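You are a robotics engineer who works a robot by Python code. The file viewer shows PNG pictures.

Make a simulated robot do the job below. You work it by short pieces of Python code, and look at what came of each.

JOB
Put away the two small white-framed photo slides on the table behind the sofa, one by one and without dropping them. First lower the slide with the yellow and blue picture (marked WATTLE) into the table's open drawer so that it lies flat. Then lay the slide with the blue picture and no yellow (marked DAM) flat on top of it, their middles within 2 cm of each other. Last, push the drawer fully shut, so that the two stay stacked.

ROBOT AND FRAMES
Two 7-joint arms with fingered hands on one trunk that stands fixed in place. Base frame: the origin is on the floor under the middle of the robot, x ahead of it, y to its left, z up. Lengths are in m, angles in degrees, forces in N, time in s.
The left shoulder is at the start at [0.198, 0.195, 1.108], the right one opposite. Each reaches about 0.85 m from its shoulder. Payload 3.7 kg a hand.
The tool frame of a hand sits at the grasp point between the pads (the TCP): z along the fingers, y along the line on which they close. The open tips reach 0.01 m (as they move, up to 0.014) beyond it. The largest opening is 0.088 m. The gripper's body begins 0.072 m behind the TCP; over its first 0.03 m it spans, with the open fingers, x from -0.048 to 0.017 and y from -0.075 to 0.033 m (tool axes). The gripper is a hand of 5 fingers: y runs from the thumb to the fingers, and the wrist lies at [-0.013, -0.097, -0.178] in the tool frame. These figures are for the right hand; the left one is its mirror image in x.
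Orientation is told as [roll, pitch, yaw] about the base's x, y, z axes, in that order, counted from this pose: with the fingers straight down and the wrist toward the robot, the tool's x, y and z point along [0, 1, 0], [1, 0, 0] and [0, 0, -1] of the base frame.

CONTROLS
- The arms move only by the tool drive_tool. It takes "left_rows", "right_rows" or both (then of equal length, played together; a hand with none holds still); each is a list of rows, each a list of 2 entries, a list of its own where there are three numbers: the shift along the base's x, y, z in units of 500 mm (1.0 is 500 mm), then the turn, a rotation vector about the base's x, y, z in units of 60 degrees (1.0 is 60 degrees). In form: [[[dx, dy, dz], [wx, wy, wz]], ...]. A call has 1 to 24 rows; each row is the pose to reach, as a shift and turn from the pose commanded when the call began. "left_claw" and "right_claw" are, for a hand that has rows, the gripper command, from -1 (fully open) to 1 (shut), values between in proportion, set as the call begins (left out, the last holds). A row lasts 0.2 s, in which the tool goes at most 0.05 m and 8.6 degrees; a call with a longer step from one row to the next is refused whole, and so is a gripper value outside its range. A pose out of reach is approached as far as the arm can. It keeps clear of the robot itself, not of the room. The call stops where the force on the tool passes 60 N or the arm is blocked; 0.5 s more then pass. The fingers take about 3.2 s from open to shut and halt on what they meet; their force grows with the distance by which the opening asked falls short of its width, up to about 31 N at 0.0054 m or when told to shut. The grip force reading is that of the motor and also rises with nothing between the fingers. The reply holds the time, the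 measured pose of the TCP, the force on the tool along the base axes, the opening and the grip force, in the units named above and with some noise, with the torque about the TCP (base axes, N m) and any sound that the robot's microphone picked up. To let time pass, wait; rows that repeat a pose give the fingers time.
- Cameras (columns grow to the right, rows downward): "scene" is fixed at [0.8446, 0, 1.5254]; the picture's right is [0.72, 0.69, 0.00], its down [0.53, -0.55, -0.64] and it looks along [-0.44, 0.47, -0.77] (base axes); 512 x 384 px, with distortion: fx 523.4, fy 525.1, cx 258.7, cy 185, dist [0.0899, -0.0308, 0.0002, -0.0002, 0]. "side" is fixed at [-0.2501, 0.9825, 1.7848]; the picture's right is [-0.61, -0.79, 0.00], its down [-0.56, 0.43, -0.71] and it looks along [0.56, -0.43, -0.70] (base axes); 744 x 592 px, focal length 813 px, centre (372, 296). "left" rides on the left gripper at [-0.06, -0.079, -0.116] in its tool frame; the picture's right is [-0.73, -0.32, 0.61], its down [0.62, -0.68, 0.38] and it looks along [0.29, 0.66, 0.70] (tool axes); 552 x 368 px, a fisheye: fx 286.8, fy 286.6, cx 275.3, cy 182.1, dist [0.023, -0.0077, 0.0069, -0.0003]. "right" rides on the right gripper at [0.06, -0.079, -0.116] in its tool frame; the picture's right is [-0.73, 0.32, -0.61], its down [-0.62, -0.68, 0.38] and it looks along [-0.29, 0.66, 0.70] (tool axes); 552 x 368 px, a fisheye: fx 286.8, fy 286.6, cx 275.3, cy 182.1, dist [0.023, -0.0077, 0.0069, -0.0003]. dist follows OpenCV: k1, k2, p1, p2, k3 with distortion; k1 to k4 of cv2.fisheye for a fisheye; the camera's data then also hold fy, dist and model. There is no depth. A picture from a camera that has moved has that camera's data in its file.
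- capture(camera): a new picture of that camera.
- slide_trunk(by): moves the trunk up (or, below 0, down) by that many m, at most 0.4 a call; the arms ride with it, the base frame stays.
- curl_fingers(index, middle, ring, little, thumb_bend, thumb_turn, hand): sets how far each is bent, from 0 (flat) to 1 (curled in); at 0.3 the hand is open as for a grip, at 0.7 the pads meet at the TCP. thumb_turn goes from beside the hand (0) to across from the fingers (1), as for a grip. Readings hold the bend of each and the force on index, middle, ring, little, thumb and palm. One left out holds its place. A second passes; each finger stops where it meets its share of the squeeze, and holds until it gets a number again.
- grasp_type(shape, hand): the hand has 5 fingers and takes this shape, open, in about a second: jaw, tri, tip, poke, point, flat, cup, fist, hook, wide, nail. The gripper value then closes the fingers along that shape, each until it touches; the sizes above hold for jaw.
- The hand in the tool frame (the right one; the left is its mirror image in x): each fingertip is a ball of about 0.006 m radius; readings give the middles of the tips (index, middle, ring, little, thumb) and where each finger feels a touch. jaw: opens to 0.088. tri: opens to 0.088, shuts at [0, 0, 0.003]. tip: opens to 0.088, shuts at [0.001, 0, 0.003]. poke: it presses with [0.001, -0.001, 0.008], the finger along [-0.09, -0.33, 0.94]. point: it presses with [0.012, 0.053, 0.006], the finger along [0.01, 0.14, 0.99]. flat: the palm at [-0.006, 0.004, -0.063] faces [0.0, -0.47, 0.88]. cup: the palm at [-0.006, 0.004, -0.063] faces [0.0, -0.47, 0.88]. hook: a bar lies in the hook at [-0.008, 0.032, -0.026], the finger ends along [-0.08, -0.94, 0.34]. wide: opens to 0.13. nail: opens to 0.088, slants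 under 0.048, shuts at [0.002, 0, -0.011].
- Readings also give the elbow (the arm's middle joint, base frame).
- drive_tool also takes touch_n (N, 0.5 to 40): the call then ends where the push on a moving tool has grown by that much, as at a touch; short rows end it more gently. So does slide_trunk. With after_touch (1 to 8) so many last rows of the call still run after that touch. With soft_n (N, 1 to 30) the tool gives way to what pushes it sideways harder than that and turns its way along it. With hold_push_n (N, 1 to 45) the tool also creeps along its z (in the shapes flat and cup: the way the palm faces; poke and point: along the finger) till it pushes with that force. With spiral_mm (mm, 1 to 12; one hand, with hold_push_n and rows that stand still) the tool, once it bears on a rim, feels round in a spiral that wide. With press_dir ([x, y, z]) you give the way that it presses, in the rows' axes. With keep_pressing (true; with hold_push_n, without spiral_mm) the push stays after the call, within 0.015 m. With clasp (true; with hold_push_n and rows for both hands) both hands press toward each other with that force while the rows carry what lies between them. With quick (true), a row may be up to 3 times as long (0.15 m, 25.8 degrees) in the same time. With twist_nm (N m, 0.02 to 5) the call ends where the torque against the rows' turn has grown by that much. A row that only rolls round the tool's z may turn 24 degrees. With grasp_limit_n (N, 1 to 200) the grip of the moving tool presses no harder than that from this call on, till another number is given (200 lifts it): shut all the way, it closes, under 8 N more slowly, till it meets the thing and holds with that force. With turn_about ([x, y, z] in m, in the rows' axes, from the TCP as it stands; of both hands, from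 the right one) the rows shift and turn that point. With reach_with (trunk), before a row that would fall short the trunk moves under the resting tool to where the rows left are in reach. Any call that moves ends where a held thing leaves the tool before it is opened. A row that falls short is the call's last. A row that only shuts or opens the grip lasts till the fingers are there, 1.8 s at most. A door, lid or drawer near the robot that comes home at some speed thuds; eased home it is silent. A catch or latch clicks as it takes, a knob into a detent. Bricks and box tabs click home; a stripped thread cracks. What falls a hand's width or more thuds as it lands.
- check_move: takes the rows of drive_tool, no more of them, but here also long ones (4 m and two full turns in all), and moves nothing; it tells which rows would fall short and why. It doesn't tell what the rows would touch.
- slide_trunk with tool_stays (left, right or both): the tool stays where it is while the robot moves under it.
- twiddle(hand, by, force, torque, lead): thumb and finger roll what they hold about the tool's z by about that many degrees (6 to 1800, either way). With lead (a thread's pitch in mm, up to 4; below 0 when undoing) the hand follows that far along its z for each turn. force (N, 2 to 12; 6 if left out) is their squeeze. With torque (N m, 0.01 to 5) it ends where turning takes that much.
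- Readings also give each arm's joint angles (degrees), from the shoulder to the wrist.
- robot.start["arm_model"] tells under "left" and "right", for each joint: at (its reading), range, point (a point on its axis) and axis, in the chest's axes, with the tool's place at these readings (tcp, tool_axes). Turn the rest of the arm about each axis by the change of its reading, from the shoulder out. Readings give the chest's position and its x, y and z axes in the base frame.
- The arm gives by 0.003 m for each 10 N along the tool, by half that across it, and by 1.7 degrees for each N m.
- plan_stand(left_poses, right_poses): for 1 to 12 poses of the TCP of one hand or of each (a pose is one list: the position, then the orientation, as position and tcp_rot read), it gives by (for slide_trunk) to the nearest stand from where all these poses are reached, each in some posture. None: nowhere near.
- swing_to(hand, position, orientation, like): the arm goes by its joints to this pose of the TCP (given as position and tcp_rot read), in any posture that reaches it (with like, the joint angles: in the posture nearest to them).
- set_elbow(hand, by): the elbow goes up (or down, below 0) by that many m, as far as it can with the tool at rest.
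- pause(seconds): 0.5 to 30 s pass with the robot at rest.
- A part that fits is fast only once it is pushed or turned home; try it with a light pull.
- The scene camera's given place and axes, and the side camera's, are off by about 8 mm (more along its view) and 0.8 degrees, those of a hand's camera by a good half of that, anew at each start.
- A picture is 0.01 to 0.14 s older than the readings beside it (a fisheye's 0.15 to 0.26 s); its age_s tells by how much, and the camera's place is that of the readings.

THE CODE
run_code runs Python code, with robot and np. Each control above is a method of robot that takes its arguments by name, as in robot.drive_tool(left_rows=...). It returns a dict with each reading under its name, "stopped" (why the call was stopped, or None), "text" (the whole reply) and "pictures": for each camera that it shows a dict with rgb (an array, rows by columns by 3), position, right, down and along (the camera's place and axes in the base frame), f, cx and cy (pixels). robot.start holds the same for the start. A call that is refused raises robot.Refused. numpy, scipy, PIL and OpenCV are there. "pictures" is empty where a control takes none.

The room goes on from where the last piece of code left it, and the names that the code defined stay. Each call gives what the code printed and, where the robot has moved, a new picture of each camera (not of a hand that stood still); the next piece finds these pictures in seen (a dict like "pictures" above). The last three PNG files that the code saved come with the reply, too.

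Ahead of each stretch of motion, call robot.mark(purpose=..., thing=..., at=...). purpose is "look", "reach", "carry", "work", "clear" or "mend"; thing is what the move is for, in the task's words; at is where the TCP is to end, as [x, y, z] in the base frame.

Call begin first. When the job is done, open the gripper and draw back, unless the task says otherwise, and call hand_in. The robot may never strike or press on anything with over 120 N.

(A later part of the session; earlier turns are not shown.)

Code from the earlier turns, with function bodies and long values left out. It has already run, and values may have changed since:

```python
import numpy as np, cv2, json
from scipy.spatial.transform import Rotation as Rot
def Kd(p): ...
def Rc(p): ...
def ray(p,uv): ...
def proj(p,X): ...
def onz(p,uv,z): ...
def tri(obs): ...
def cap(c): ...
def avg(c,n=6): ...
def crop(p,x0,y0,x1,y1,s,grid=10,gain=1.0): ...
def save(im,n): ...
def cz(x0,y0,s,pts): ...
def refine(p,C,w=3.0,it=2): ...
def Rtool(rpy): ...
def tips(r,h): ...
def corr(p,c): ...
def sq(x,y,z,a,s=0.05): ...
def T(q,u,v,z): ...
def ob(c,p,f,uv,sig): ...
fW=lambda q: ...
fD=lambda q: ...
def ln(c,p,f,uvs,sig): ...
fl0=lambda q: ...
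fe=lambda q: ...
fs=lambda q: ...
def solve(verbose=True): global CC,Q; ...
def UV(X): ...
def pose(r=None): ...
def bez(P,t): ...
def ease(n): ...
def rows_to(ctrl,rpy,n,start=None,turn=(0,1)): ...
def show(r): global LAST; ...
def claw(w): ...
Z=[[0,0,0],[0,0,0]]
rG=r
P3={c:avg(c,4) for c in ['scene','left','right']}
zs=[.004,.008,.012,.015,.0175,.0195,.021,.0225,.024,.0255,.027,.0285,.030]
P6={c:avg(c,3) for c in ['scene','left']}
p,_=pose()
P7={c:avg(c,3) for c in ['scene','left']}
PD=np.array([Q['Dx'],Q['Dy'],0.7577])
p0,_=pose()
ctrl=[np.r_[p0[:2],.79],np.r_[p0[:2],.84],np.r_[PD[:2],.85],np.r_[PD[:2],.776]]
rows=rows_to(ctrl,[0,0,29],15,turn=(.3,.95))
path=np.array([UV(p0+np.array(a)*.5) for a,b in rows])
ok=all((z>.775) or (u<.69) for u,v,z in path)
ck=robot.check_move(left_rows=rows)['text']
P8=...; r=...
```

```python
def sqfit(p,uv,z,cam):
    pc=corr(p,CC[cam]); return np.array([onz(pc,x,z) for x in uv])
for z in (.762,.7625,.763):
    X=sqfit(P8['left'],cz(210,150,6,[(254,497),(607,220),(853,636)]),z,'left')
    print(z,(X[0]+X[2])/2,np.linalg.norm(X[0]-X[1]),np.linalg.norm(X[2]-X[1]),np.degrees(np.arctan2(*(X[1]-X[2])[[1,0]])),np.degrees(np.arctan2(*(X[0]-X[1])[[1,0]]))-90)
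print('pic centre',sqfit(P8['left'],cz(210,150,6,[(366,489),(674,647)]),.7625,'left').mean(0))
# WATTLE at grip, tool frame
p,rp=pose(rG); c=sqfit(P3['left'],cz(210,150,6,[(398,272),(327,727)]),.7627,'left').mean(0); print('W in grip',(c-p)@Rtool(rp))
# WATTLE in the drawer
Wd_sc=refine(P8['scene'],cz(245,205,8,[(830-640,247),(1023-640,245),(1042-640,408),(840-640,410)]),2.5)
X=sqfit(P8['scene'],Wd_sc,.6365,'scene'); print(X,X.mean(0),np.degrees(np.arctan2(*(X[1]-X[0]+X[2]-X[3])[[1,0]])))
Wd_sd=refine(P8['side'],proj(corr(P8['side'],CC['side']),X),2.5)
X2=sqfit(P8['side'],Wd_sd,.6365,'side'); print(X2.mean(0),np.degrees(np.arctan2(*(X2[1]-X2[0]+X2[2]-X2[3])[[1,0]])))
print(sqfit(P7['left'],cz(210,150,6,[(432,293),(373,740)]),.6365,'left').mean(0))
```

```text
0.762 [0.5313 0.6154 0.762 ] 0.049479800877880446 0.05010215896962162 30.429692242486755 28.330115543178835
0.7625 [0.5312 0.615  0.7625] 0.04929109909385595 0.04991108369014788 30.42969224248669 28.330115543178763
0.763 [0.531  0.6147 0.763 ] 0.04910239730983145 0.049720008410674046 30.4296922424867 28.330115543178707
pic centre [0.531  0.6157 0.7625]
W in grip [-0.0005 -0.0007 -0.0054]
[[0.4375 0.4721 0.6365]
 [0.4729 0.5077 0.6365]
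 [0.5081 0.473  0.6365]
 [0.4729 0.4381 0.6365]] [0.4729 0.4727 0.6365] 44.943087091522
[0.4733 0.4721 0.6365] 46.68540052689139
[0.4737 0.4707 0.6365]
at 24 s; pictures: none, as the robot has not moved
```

```python
rows=rows_to([np.array([0.5317,0.6156,0.7592])],[0,0,29],5)
r=robot.drive_tool(left_rows=rows,left_claw=claw(0.0505)); show(r)
r=robot.drive_tool(left_rows=[Z]*5,hold_push_n=3); show(r)
f=r['left_finger forces']
if f[0]>.5 and f[4]>.5 and r['left_position'][2]<.7586:
    r=robot.drive_tool(left_rows=[Z]*3,left_claw=1,hold_push_n=3,grasp_limit_n=5); show(r)
rG2=r
P9={c:avg(c,3) for c in ['scene','left']}
save(crop(P9['left'],210,150,350,330,6,10,1.2),'l.png')
save(crop(P9['scene'],320,140,400,220,8,10,1.3),'a.png')
```

```text
time: 25.1
left_position: [0.5322, 0.6161, 0.7602]
left_tcp_rot: [-0.2, -0.2, 29.0]
left_wrist_force: [0.0, 0.6, 2.2]
left_ft_torque: [0.05, -0.05, 0.02]
left_gripper_width: 0.0458
left_grip_force: 0.1
left_shape: nail
left_bend: [0.58, 0.99, 1.0, 1.0, 0.37, 1.0]
left_finger forces: [2.4, 0.0, 0.1, 0.0, 0.1, 0.0]
left_fingertips: [[-0.0001, 0.0256, -0.0087], [0.0071, -0.0031, -0.0475], [0.021, -0.0062, -0.0521], [0.031, -0.0056, -0.0577], [-0.0002, -0.0282, -0.0079]]
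left_touch: [[-0.0028, 0.0251, -0.0021], -, -, -, -]
left_joint angles: [-39.3, 80.0, 43.1, 92.3, 57.7, -32.0, 43.1]
left_elbow: [0.164, 0.5262, 1.0777]
left joints allow a turn about the tool's z of: [10.0, -160.0]
trunk travel left (down, up): [-0.133, 0.283]
chest position: [0.1801, -0.0008, 1.1181]
stopped: None
time: 26.3
left_position: [0.531, 0.615, 0.7564]
left_tcp_rot: [-0.2, -0.1, 29.0]
left_wrist_force: [0.1, 0.0, 3.0]
left_mean force: [0.26, 0.18, 2.04]
left_ft_torque: [-0.01, 0.03, -0.01]
left_gripper_width: 0.0497
left_grip_force: 0.1
left_shape: nail
left_bend: [0.52, 0.93, 0.95, 0.97, 0.38, 1.0]
left_finger forces: [1.3, 0.0, 0.0, 0.1, 1.5, 0.0]
left_fingertips: [[-0.0001, 0.031, -0.0093], [0.0073, -0.0022, -0.0399], [0.0213, -0.0057, -0.0473], [0.0309, -0.0065, -0.053], [-0.0005, -0.0319, -0.0096]]
left_touch: [[-0.0032, 0.0302, -0.0034], -, -, -, [0.0032, -0.0291, -0.0034]]
left_joint angles: [-39.3, 80.3, 42.5, 92.1, 57.5, -31.6, 43.6]
left_elbow: [0.1731, 0.5267, 1.0765]
left joints allow a turn about the tool's z of: [10.0, -160.0]
trunk travel left (down, up): [-0.133, 0.283]
chest position: [0.1802, -0.0007, 1.118]
stopped: None
time: 27.9
left_position: [0.5307, 0.6146, 0.7559]
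left_tcp_rot: [-0.1, 0.0, 29.0]
left_wrist_force: [0.4, 0.4, 3.4]
left_mean force: [-0.71, 0.2, 3.85]
left_ft_torque: [-0.03, -0.01, -0.01]
left_gripper_width: 0.0432
left_grip_force: 5.0
left_shape: nail
left_bend: [0.57, 0.99, 1.0, 1.0, 0.38, 1.0]
left_finger forces: [6.5, 0.0, 0.1, 0.0, 7.6, 0.0]
left_fingertips: [[-0.0015, 0.028, -0.0112], [0.0071, -0.0033, -0.0469], [0.0207, -0.0053, -0.0532], [0.0296, -0.006, -0.0566], [0.0006, -0.0287, -0.0108]]
left_touch: [[0.0032, 0.0246, -0.0051], -, -, -, [0.0008, -0.0241, -0.0047]]
left_joint angles: [-39.3, 80.4, 42.4, 92.1, 57.5, -31.6, 43.7]
left_elbow: [0.1731, 0.5267, 1.0765]
left joints allow a turn about the tool's z of: [10.0, -160.0]
trunk travel left (down, up): [-0.133, 0.283]
chest position: [0.1801, -0.0007, 1.118]
stopped: None
at 28 s; pictures: scene, left, side, l.png, a.png
```

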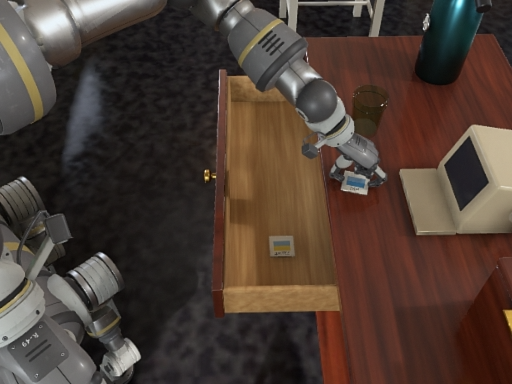

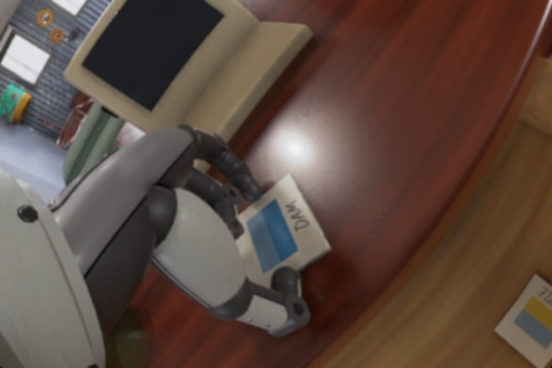

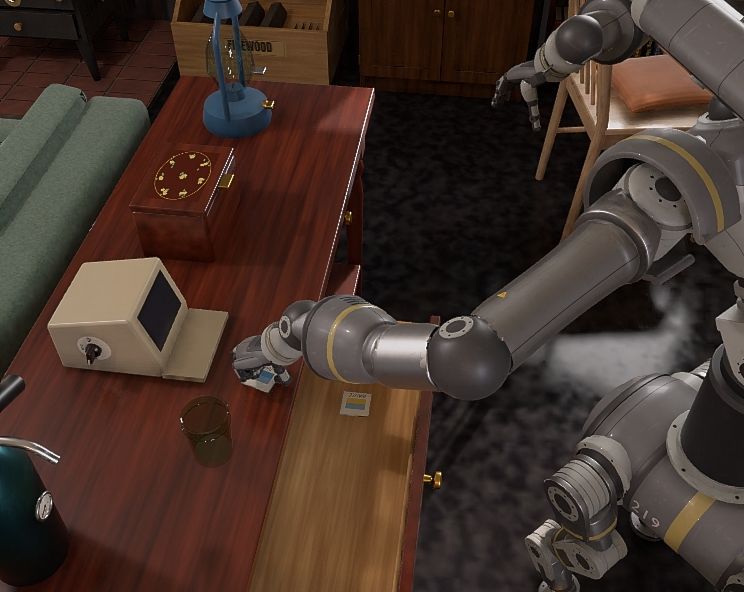

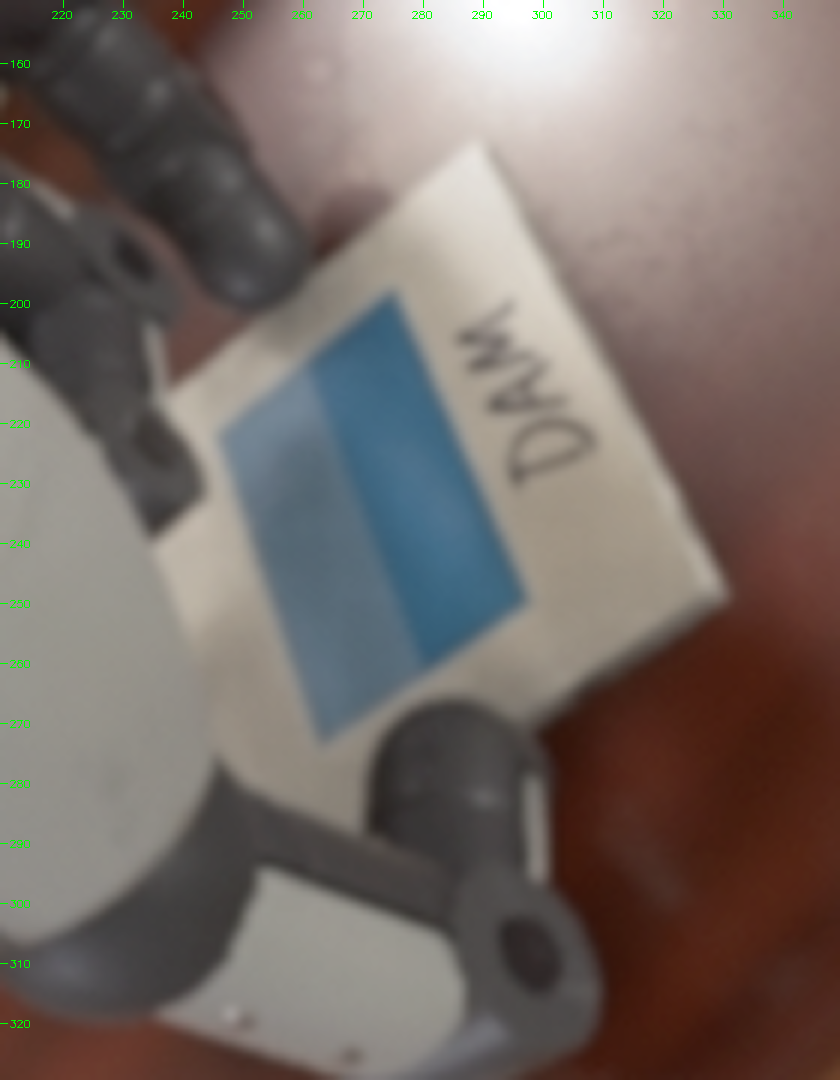

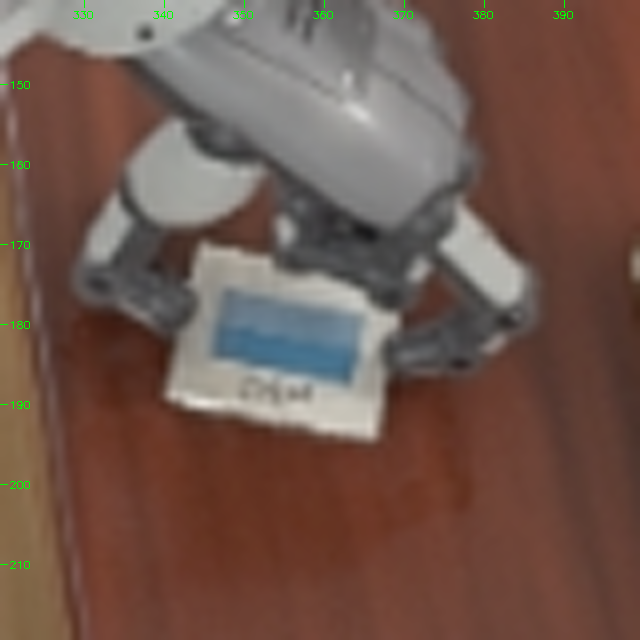

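```python
PS=np.array([0.4732,0.4725,0.6335])
robot.mark(purpose="carry",thing="the slide marked DAM",at=[float(x) for x in PS])
r=robot.drive_tool(left_rows=[[[0,0,z/.5],[0,0,0]] for z in (.004,.011,.019,.027)]); show(r)
P10={c:avg(c,3) for c in ['scene','left']}
save(crop(P10['left'],210,150,350,330,6,10,1.2),'l.png')
save(crop(P10['scene'],320,140,400,220,8,10,1.3),'a.png')
```

```text
time: 29.1
left_position: [0.5303, 0.6163, 0.7825]
left_tcp_rot: [-0.2, 0.0, 29.0]
left_wrist_force: [1.1, 0.4, -0.1]
left_ft_torque: [0.0, 0.01, 0.01]
left_gripper_width: 0.0432
left_grip_force: 5.2
left_shape: nail
left_bend: [0.57, 0.99, 1.0, 1.0, 0.38, 1.0]
left_finger forces: [5.9, 0.0, 0.0, 0.0, 6.0, 0.1]
left_fingertips: [[-0.0007, 0.0285, -0.0105], [0.0069, -0.0025, -0.0459], [0.0206, -0.0055, -0.0547], [0.0308, -0.0057, -0.0586], [-0.0012, -0.0277, -0.0109]]
left_touch: [[0.0032, 0.0251, -0.005], -, -, -, [0.0028, -0.0245, -0.0039]]
left_joint angles: [-38.1, 77.3, 47.5, 94.5, 59.8, -37.3, 38.5]
left_elbow: [0.1567, 0.5224, 1.0736]
left joints allow a turn about the tool's z of: [10.0, -170.0]
trunk travel left (down, up): [-0.133, 0.283]
chest position: [0.1803, -0.0005, 1.118]
stopped: None
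at 29 s; pictures: scene, left, side, l.png, a.png
```

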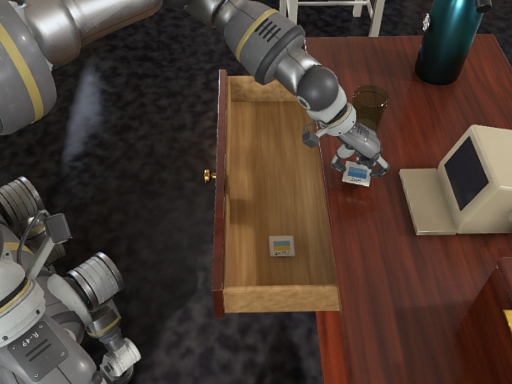

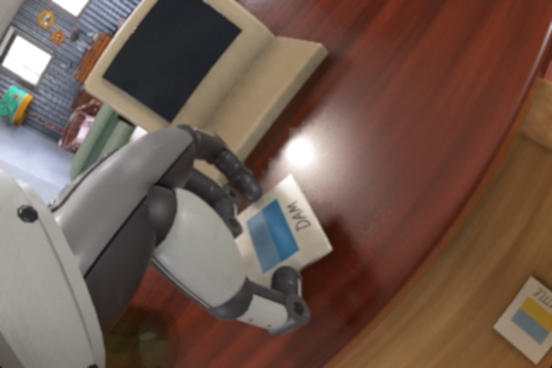

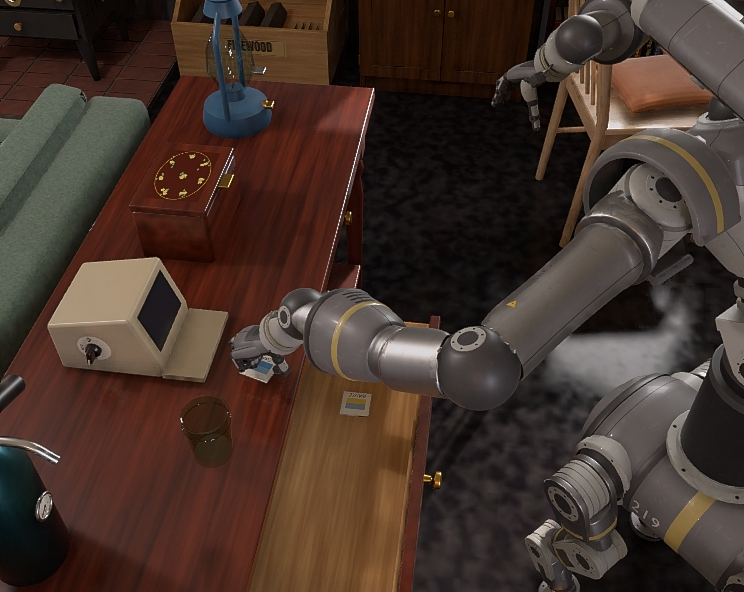

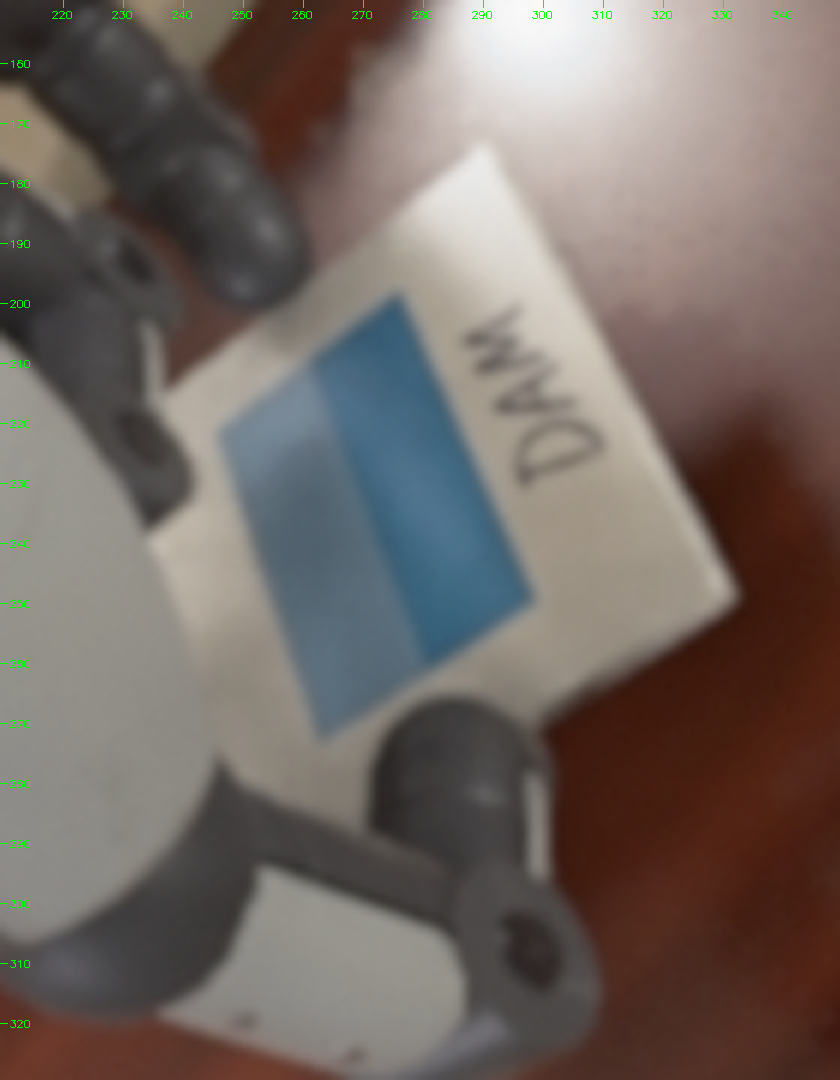

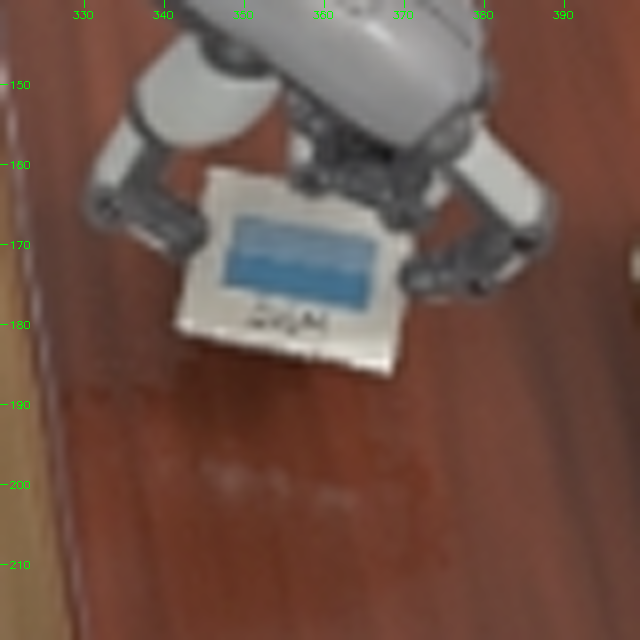

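```python
PS=np.array([0.4729,0.4730,0.6335])
p0,_=pose()
mid=.45*p0+.55*PS
ctrl=[np.r_[mid[:2],.825],np.r_[PS[:2],.82],np.r_[PS[:2],.80],np.r_[PS[:2],.647]]
rows=rows_to(ctrl,[0,0,46],17,turn=(0,.65))
path=np.array([UV(p0+np.array(a)*.5) for a,b in rows]); print(path)
ok=all((z>.778) or (u<.69) for u,v,z in path); print(ok)
ck=robot.check_move(left_rows=rows)['text']; print(ck)
if ok and 'every row is in reach' in ck:
    r=robot.drive_tool(left_rows=rows); show(r)
    r11=r; P11={c:avg(c,3) for c in ['scene','left','side']}
    save(crop(P11['left'],210,150,370,330,6,10,1.5),'l.png')
    save(np.hstack([crop(P11['scene'],245,205,325,285,8,10,1.5),crop(P11['side'],315,360,395,440,8,10,1.5)]),'a.png')
```

```text
[[ 0.8085  0.0578  0.7838]
 [ 0.8015  0.0548  0.7874]
 [ 0.7904  0.0501  0.7926]
 [ 0.7757  0.0438  0.7987]
 [ 0.7578  0.0362  0.8047]
 [ 0.7372  0.0275  0.8092]
 [ 0.7145  0.0178  0.8101]
 [ 0.6922  0.0084  0.802 ]
 [ 0.6781  0.0023  0.7813]
 [ 0.6723 -0.0001  0.7564]
 [ 0.6701 -0.0011  0.7318]
 [ 0.6693 -0.0014  0.7089]
 [ 0.669  -0.0015  0.6886]
 [ 0.6689 -0.0016  0.6715]
 [ 0.6689 -0.0016  0.6584]
 [ 0.6689 -0.0016  0.65  ]
 [ 0.6689 -0.0016  0.647 ]]
True
every row is in reach
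left fingertips at the last pose, as now bent (base frame): [[0.494, 0.492, 0.657], [0.467, 0.475, 0.694], [0.455, 0.483, 0.701], [0.448, 0.49, 0.705], [0.455, 0.451, 0.658]]
time: 33.0
left_position: [0.4745, 0.4719, 0.6465]
left_tcp_rot: [0.2, -0.1, 45.7]
left_wrist_force: [-1.2, 0.1, 0.2]
left_ft_torque: [0.02, 0.0, 0.01]
left_gripper_width: 0.0432
left_grip_force: 4.8
left_shape: nail
left_bend: [0.57, 0.99, 1.0, 1.0, 0.38, 1.0]
left_finger forces: [5.8, 0.0, 0.0, 0.0, 6.0, 0.0]
left_fingertips: [[-0.0007, 0.0285, -0.0105], [0.0069, -0.0025, -0.0459], [0.0206, -0.0055, -0.0547], [0.0308, -0.0057, -0.0586], [-0.0012, -0.0277, -0.0109]]
left_touch: [[0.0027, 0.0248, -0.0055], -, -, -, [0.0021, -0.0254, -0.0047]]
left_joint angles: [-49.0, 105.5, 14.1, 111.9, 5.8, -51.3, 140.1]
left_elbow: [0.2958, 0.5139, 1.0968]
left joints allow a turn about the tool's z of: [340.0, -80.0]
trunk travel left (down, up): [-0.133, 0.283]
chest position: [0.1796, -0.0004, 1.1178]
stopped: None
at 33 s; pictures: scene, left, side, l.png, a.png
```

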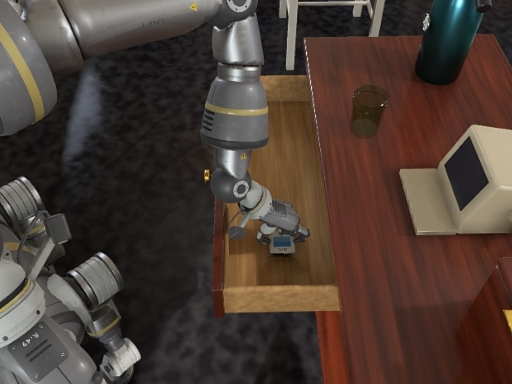

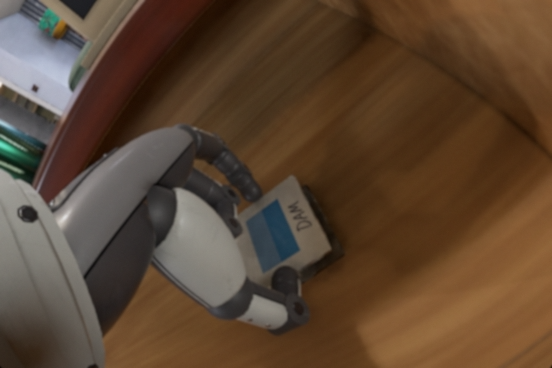

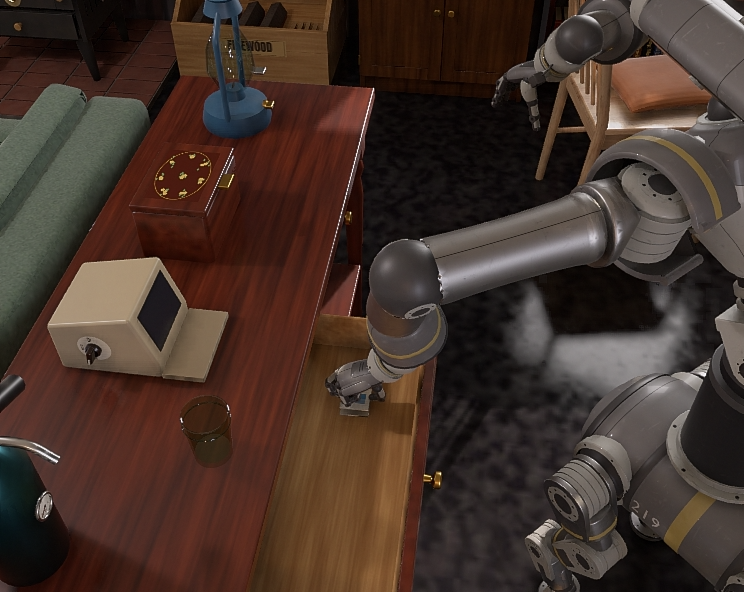

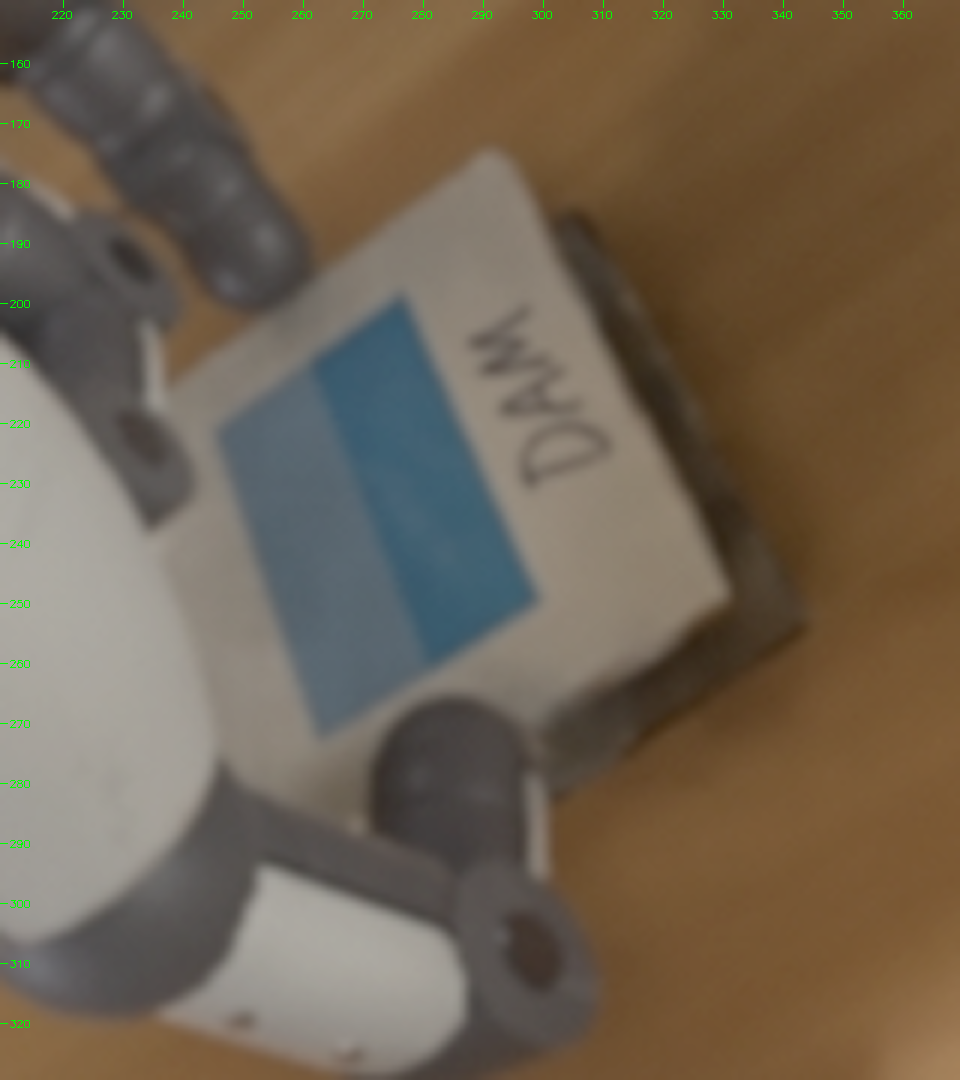

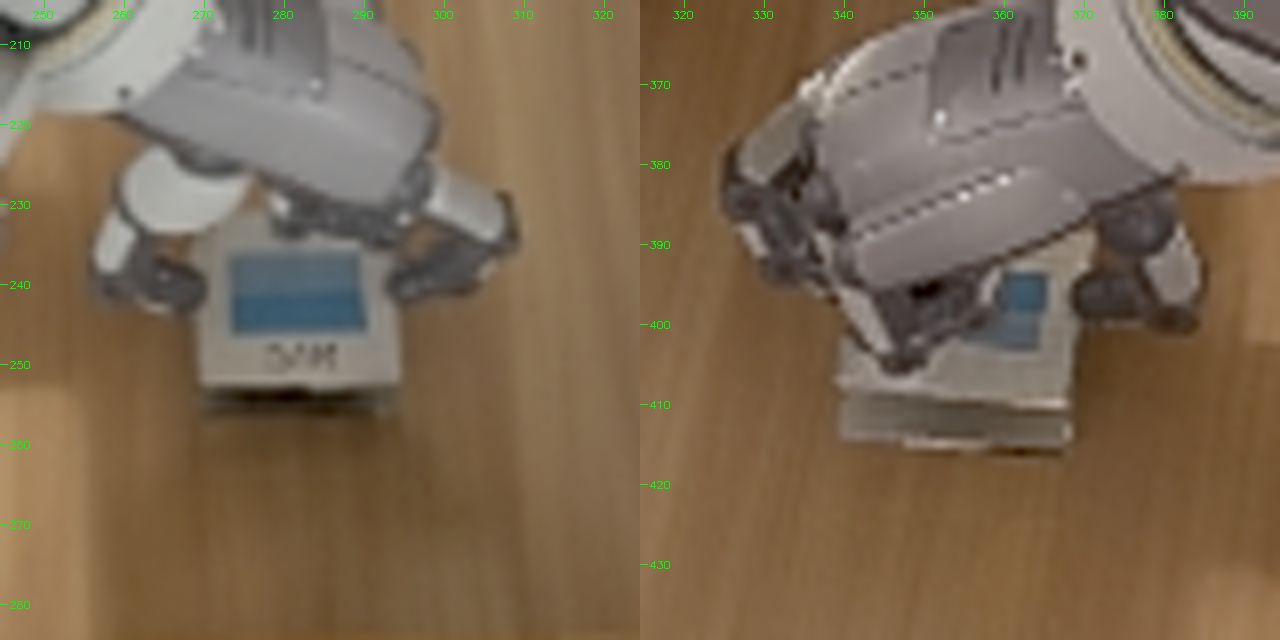

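```python
zs=[.003,.006,.008,.0095,.011,.0125,.014,.0155,.017,.018]
r=robot.drive_tool(left_rows=[[[0,0,-z/.5],[0,0,0]] for z in zs],touch_n=1.8); show(r)
r12=r; P12={c:avg(c,3) for c in ['scene','left','side']}
save(crop(P12['left'],210,150,370,330,6,10,1.5),'l.png')
save(np.hstack([crop(P12['scene'],245,205,325,285,8,10,1.5),crop(P12['side'],315,360,395,440,8,10,1.5)]),'a.png')
```

```text
time: 35.2
left_position: [0.4744, 0.4718, 0.6341]
left_tcp_rot: [0.1, -0.1, 45.7]
left_wrist_force: [-0.3, 0.1, 0.4]
left_ft_torque: [0.0, 0.01, 0.0]
left_gripper_width: 0.0432
left_grip_force: 4.9
left_shape: nail
left_bend: [0.57, 0.99, 1.0, 1.0, 0.38, 1.0]
left_finger forces: [7.1, 0.0, 0.0, 0.1, 6.7, 0.1]
left_fingertips: [[-0.0007, 0.0285, -0.0105], [0.0069, -0.0025, -0.0459], [0.0206, -0.0055, -0.0547], [0.0308, -0.0057, -0.0586], [-0.0012, -0.0277, -0.0109]]
left_touch: [[0.0012, 0.0253, -0.0054], -, -, -, [0.0022, -0.0252, -0.005]]
left_joint angles: [-53.8, 107.9, 16.4, 109.8, 4.6, -50.9, 143.6]
left_elbow: [0.3079, 0.5102, 1.0916]
left joints allow a turn about the tool's z of: [50.0, -80.0]
trunk travel left (down, up): [-0.133, 0.282]
chest position: [0.1795, -0.0004, 1.1178]
stopped in row 8 (left hand): the force on the tool changed by as much as was asked; the commanded pose now lies on the row's line, as far along as the tool got
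stopped: stopped in row 8 (left hand): the force on the tool changed by as much as was asked; the commanded pose now lies on the row's line, as far along as the tool got
at 35 s; pictures: scene, left, side, l.png, a.png
```

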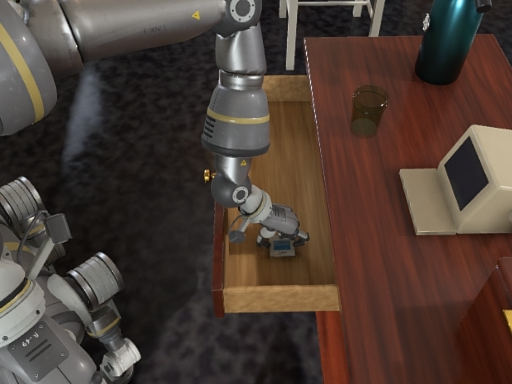

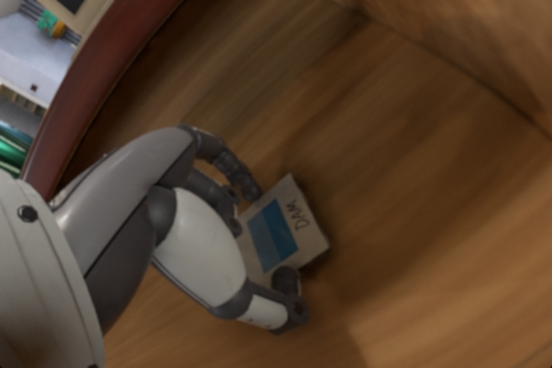

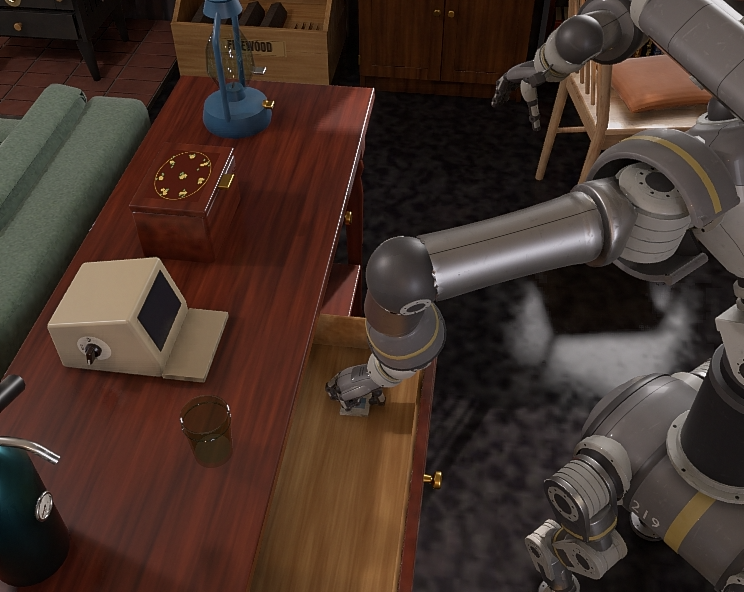

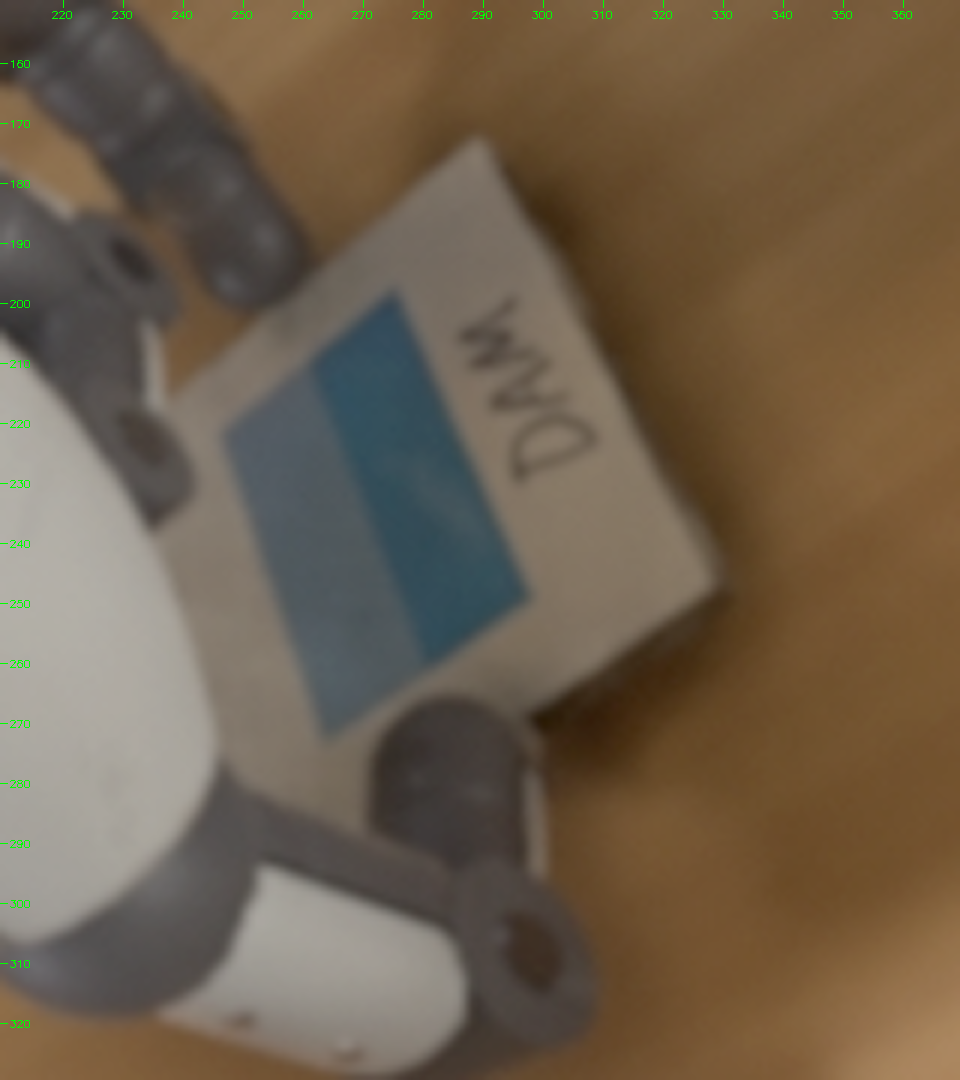

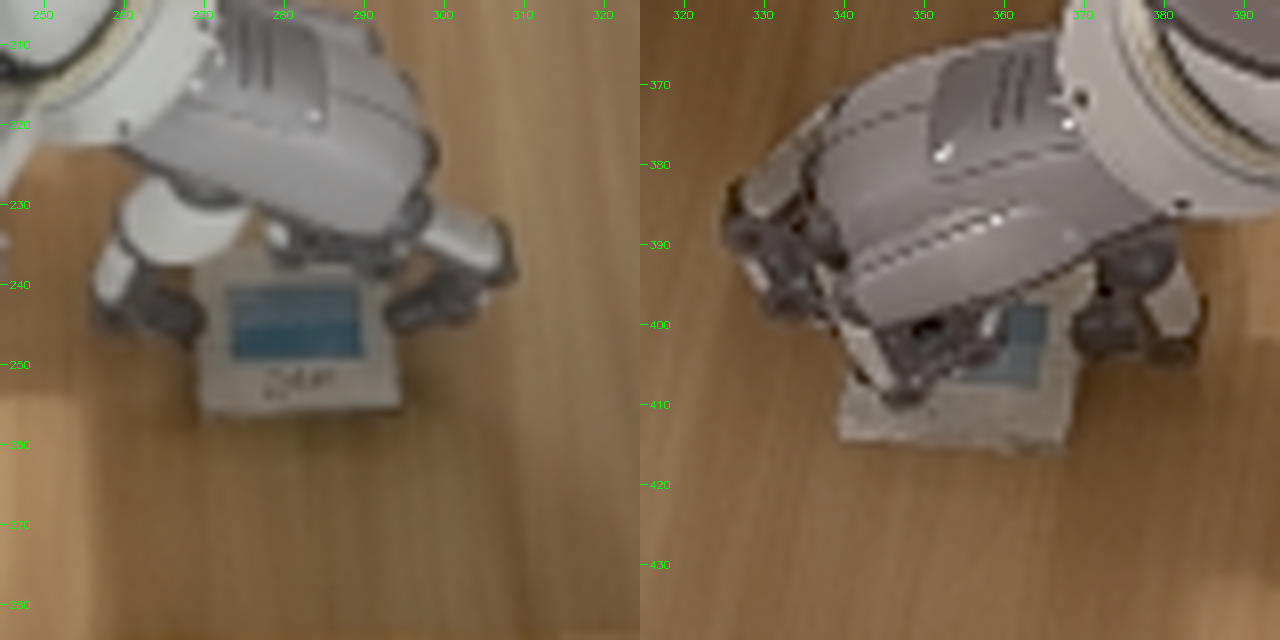

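```python
p,_=pose()
robot.mark(purpose="clear",thing="the slide marked DAM",at=[float(p[0]),float(p[1]),float(p[2]+.003)])
r=robot.drive_tool(left_rows=[[[0,0,z/.5],[0,0,0]] for z in (.0,.0005,.0015,.003)],left_claw=claw(0.054)); show(r)
P13={c:avg(c,3) for c in ['scene','left']}
save(crop(P13['left'],210,150,350,330,6,10,1.5),'l.png')
TIP=np.array([-0.001,0.049,0.002])
def tcp_for(u,v,z,rpy): return T(Q,u,v,z)-Rtool(rpy)@TIP
p0,r0=pose()
def row(pp,rpy): return [((pp-p0)/.5).tolist(),((Rot.from_euler('xyz',rpy,degrees=True)*Rot.from_euler('xyz',r0,degrees=True).inv()).as_rotvec(degrees=True)/60).tolist()]
for v in (.08,.22):
  for pit in (-30,-42):
    rpy=[0,pit,45]
    rows=[row(p0+[0,0,.14],r0),row(tcp_for(.52,v,.80,rpy),rpy),row(tcp_for(.505,v,.68,rpy),rpy),row(tcp_for(.65,v,.68,rpy),rpy),row(tcp_for(.785,v,.68,rpy),rpy)]
    print(v,pit,robot.check_move(left_rows=rows)['text'].split('\nleft fingertips')[0])
```

```text
time: 37.1
left_position: [0.4739, 0.4736, 0.6381]
left_tcp_rot: [0.2, -0.1, 45.8]
left_wrist_force: [0.2, -0.6, -0.4]
left_ft_torque: [0.0, 0.02, -0.02]
left_gripper_width: 0.0543
left_grip_force: 0.0
left_shape: nail
left_bend: [0.5, 0.93, 0.95, 0.97, 0.38, 1.0]
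left_finger forces: [0.0, 0.0, 0.0, 0.0, 0.1, 0.0]
left_fingertips: [[0.0001, 0.0332, -0.0068], [0.0067, -0.0028, -0.0405], [0.0208, -0.0064, -0.0469], [0.0298, -0.0072, -0.0519], [0.0001, -0.0346, -0.008]]
left_joint angles: [-52.7, 107.3, 15.9, 110.2, 5.0, -50.9, 142.7]
left_elbow: [0.3074, 0.5075, 1.0939]
left joints allow a turn about the tool's z of: [50.0, -80.0]
trunk travel left (down, up): [-0.133, 0.282]
chest position: [0.1795, -0.0004, 1.1179]
stopped: None
0.08 -30 left hand would fall short: row 2, 3 (row 2: joint 4 at its end (1 is at the shoulder); short by 0.122 m and 17.0 degrees; another posture of the arm reaches the last pose; with reach_with the robot looks for a place from which the rows are in reach)
0.08 -42 every row is in reach
0.22 -30 every row is in reach
0.22 -42 every row is in reach
at 37 s; pictures: scene, left, side, l.png
```

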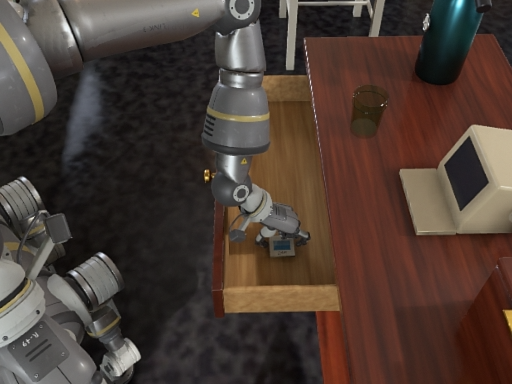

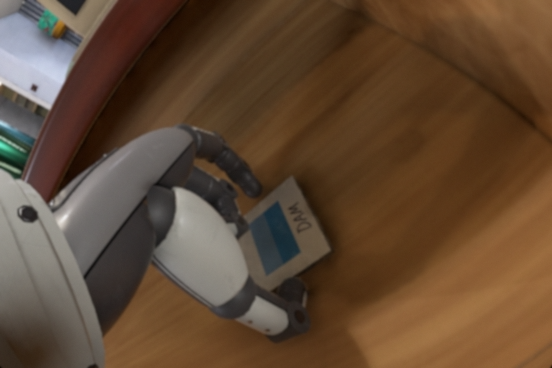

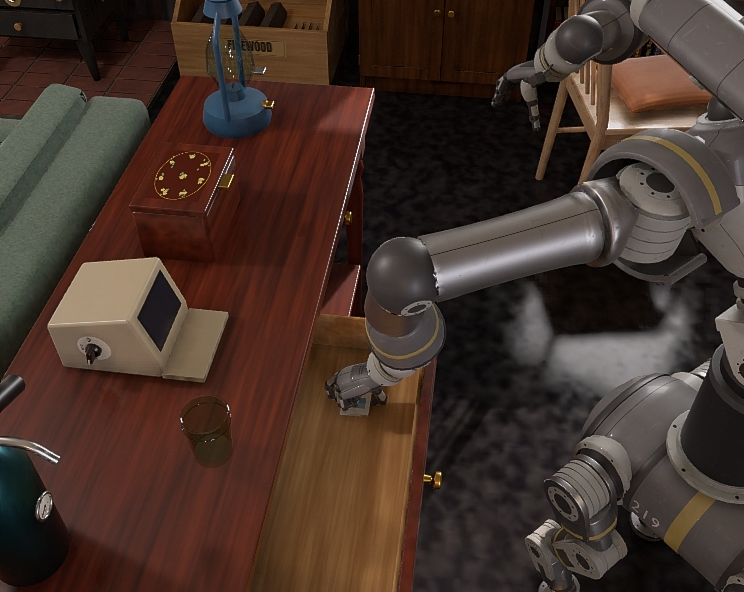

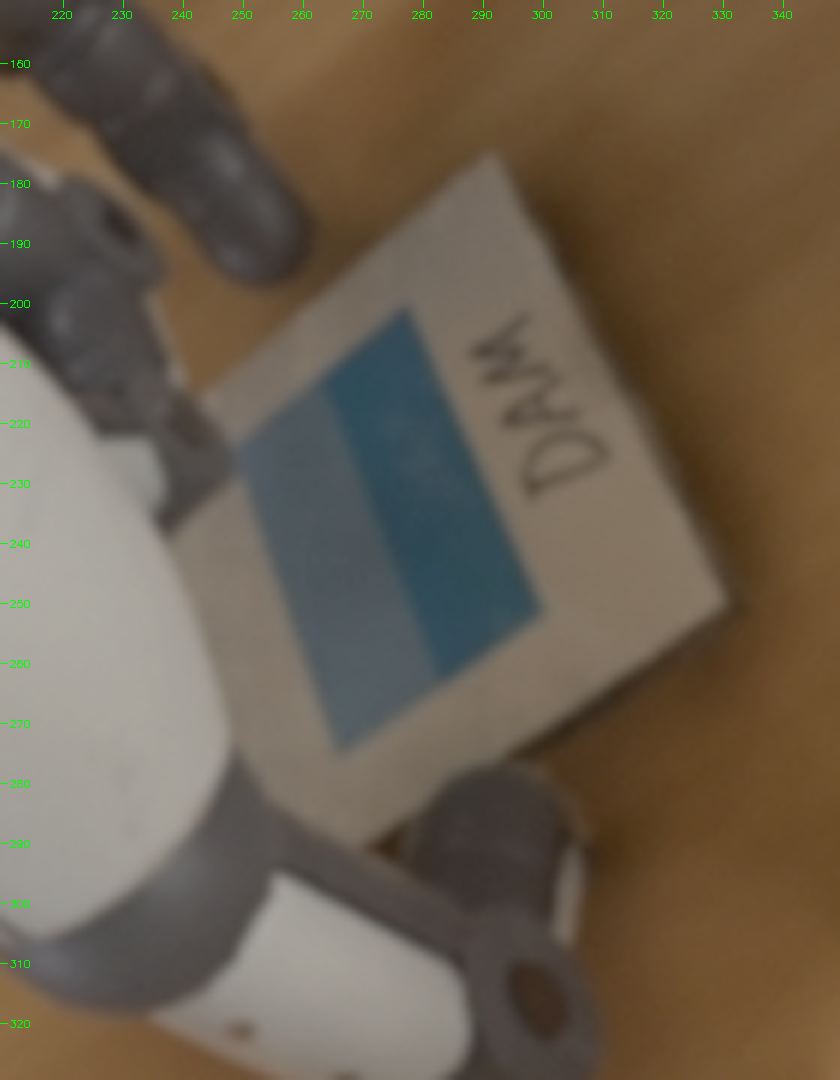

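```python
RP=[0,-40,45]; VP=.205; ZP=.678
pre=tcp_for(.508,VP,ZP,RP); print(pre,UV(pre))
p0,r0=pose()
ctrl=[p0+[0,0,.13],T(Q,.60,.06,.85),T(Q,.42,.20,.84),pre+[-.005,-.005,.10],pre]
def ease2(n,a=.25):
    t=(np.arange(n)+.5)/n; v=np.minimum(1,np.minimum((t+.03)/a,(1-t)/(a*1.3))); return np.cumsum(v)/v.sum()
_e=ease; ease=ease2
rowsA=rows_to(ctrl,RP,18,turn=(.2,.9)); ease=_e
pts={'idx':([0,.049,.002],.008),'idxb':([0,.048,-.025],.009),'th':([0,-.05,.001],.008),'curl':([.03,.02,-.025],.02),'cam':([-.06,-.079,-.116],.03),'wr':([.013,-.097,-.178],.05),'thb':([0,-.04,-.06],.02)}
def dbox(x,lo,hi): return np.linalg.norm(np.maximum(0,np.maximum(np.array(lo)-x,x-np.array(hi))))
boxes=[([.535,-.15,.625],[.565,.465,.726]),([.505,.143,.66],[.536,.173,.692]),([.75,-.85,.73],[1.2,.55,.762])]
for a,b in rowsA:
    pp=p0+np.array(a)*.5; R=Rot.from_rotvec(np.array(b)*60,degrees=True).as_matrix()@Rtool(r0)
    d={k:min(dbox(UV(pp+R@np.array(x)),*B) for B in boxes)-rad for k,(x,rad) in pts.items()}
    k=min(d,key=d.get); w=pp+R@np.array(pts['wr'][0]); print(UV(pp),k,round(d[k],3),w,round(np.linalg.norm(w-[.198,.195,1.108]),3))
print(robot.check_move(left_rows=rowsA)['text'])
print(robot.check_move(left_rows=rowsA+[row(tcp_for(u,VP,ZP,RP),RP) for u in (.56,.62,.68,.74,.79)])['text'])
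```

```text
[0.1848 0.478  0.648 ] [0.4692 0.2061 0.648 ]
[ 0.6699 -0.0018  0.6468] cam 0.015 [0.397  0.4125 0.8247] 0.409
[ 0.6688 -0.0008  0.6638] cam 0.029 [0.3956 0.4124 0.8417] 0.396
[0.665  0.0025 0.6888] idxb 0.031 [0.3906 0.412  0.8666] 0.377
[0.6552 0.0108 0.72  ] th 0.032 [0.3778 0.411  0.8979] 0.351
[0.6383 0.0252 0.7503] th 0.023 [0.3501 0.4037 0.9237] 0.317
[0.6163 0.044  0.7743] th 0.033 [0.3122 0.3925 0.9394] 0.284
[0.591  0.0659 0.7915] th 0.047 [0.2703 0.3817 0.9473] 0.257
[0.5638 0.0898 0.8019] th 0.057 [0.2261 0.3715 0.9476] 0.24
[0.5361 0.115  0.8054] th 0.069 [0.1812 0.3624 0.9402] 0.238
[0.5092 0.1408 0.801 ] th 0.081 [0.1369 0.3549 0.9241] 0.251
[0.4853 0.166  0.7866] idx 0.074 [0.0959 0.3497 0.8974] 0.281
[0.4689 0.187  0.7604] idx 0.056 [0.0638 0.3476 0.8582] 0.322
[0.4634 0.1993 0.7278] idx 0.035 [0.0465 0.348  0.813 ] 0.365
[0.4642 0.2041 0.6993] idx 0.024 [0.0402 0.3489 0.7738] 0.4
[0.4664 0.2057 0.6769] idx 0.022 [0.0406 0.3514 0.7509] 0.42
[0.4681 0.206  0.6609] idx 0.02 [0.0415 0.3529 0.7349] 0.434
[0.4689 0.2061 0.6512] idx 0.019 [0.042  0.3535 0.7253] 0.443
[0.4692 0.2061 0.648 ] idx 0.019 [0.0422 0.3537 0.722 ] 0.445
left hand would fall short: row 8, 9, 10, 11, 15 (row 8: joint 4 at its end (1 is at the shoulder); short by 0.035 m and 4.0 degrees; another posture of the arm reaches the last pose; with reach_with the robot looks for a place from which the rows are in reach)
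left fingertips at the last pose, as now bent (base frame): [[0.199, 0.491, 0.674], [0.16, 0.462, 0.676], [0.145, 0.467, 0.679], [0.136, 0.47, 0.682], [0.163, 0.454, 0.631]]
left hand would fall short: row 8, 9, 10, 11, 15 (row 8: joint 4 at its end (1 is at the shoulder); short by 0.035 m and 4.0 degrees; another posture of the arm reaches the last pose; with reach_with the robot looks for a place from which the rows are in reach)
left fingertips at the last pose, as now bent (base frame): [[0.398, 0.691, 0.674], [0.359, 0.662, 0.676], [0.344, 0.667, 0.679], [0.335, 0.67, 0.682], [0.362, 0.654, 0.631]]
at 37 s; pictures: scene, side
```

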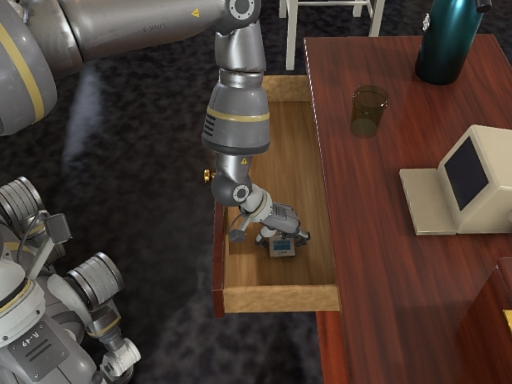

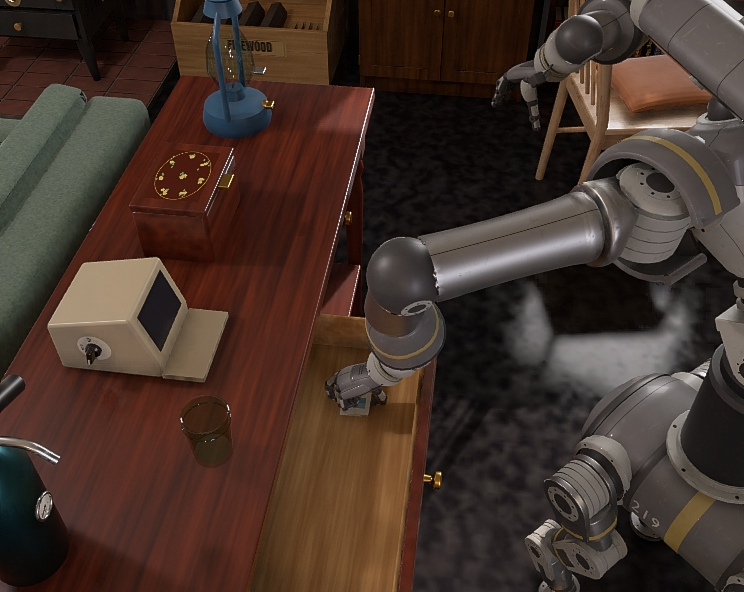

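```python
def clearance(rows):
    out=[]
    for a,b in rows:
        pp=p0+np.array(a)*.5; R=Rot.from_rotvec(np.array(b)*60,degrees=True).as_matrix()@Rtool(r0)
        d=min(min(dbox(UV(pp+R@np.array(x)),*B) for B in boxes)-rad for k,(x,rad) in pts.items())
        w=pp+R@np.array(pts['wr'][0]); out.append((d,np.linalg.norm(w-[.198,.195,1.108])))
    return np.array(out)
CAND={}
for VP in (.21,.25):
  for RP in ([0,-40,45],[0,-40,30],[0,-32,30],[0,-32,45],[0,-48,35]):
    pre=tcp_for(.508,VP,ZP,RP); q=UV(pre)
    ctrl=[p0+[0,0,.10],T(Q,.66,.17,.83),T(Q,.43,q[1]+.01,.83),pre+[-.005,-.005,.10],pre]
    ease=ease2; rows=rows_to(ctrl,RP,19,turn=(.2,.9)); ease=_e
    c=clearance(rows)
    t=robot.check_move(left_rows=rows+[row(tcp_for(u,VP,ZP,RP),RP) for u in (.56,.62,.68,.74,.79)])['text'].split('\nleft fingertips')[0]
    print(VP,RP,c[2:14,0].min().round(3),c[:,1].min().round(3),t)
    CAND[(VP,tuple(RP))]=rows
```

```text
0.21 [0, -40, 45] 0.023 0.283 every row is in reach
0.21 [0, -40, 30] 0.023 0.299 every row is in reach
0.21 [0, -32, 30] 0.024 0.297 every row is in reach
0.21 [0, -32, 45] 0.024 0.28 every row is in reach
0.21 [0, -48, 35] 0.023 0.296 every row is in reach
0.25 [0, -40, 45] 0.023 0.292 every row is in reach
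0.25 [0, -40, 30] 0.023 0.307 every row is in reach
0.25 [0, -32, 30] 0.024 0.307 every row is in reach
0.25 [0, -32, 45] 0.024 0.291 every row is in reach
0.25 [0, -48, 35] 0.023 0.303 every row is in reach
at 37 s; pictures: scene, side
```

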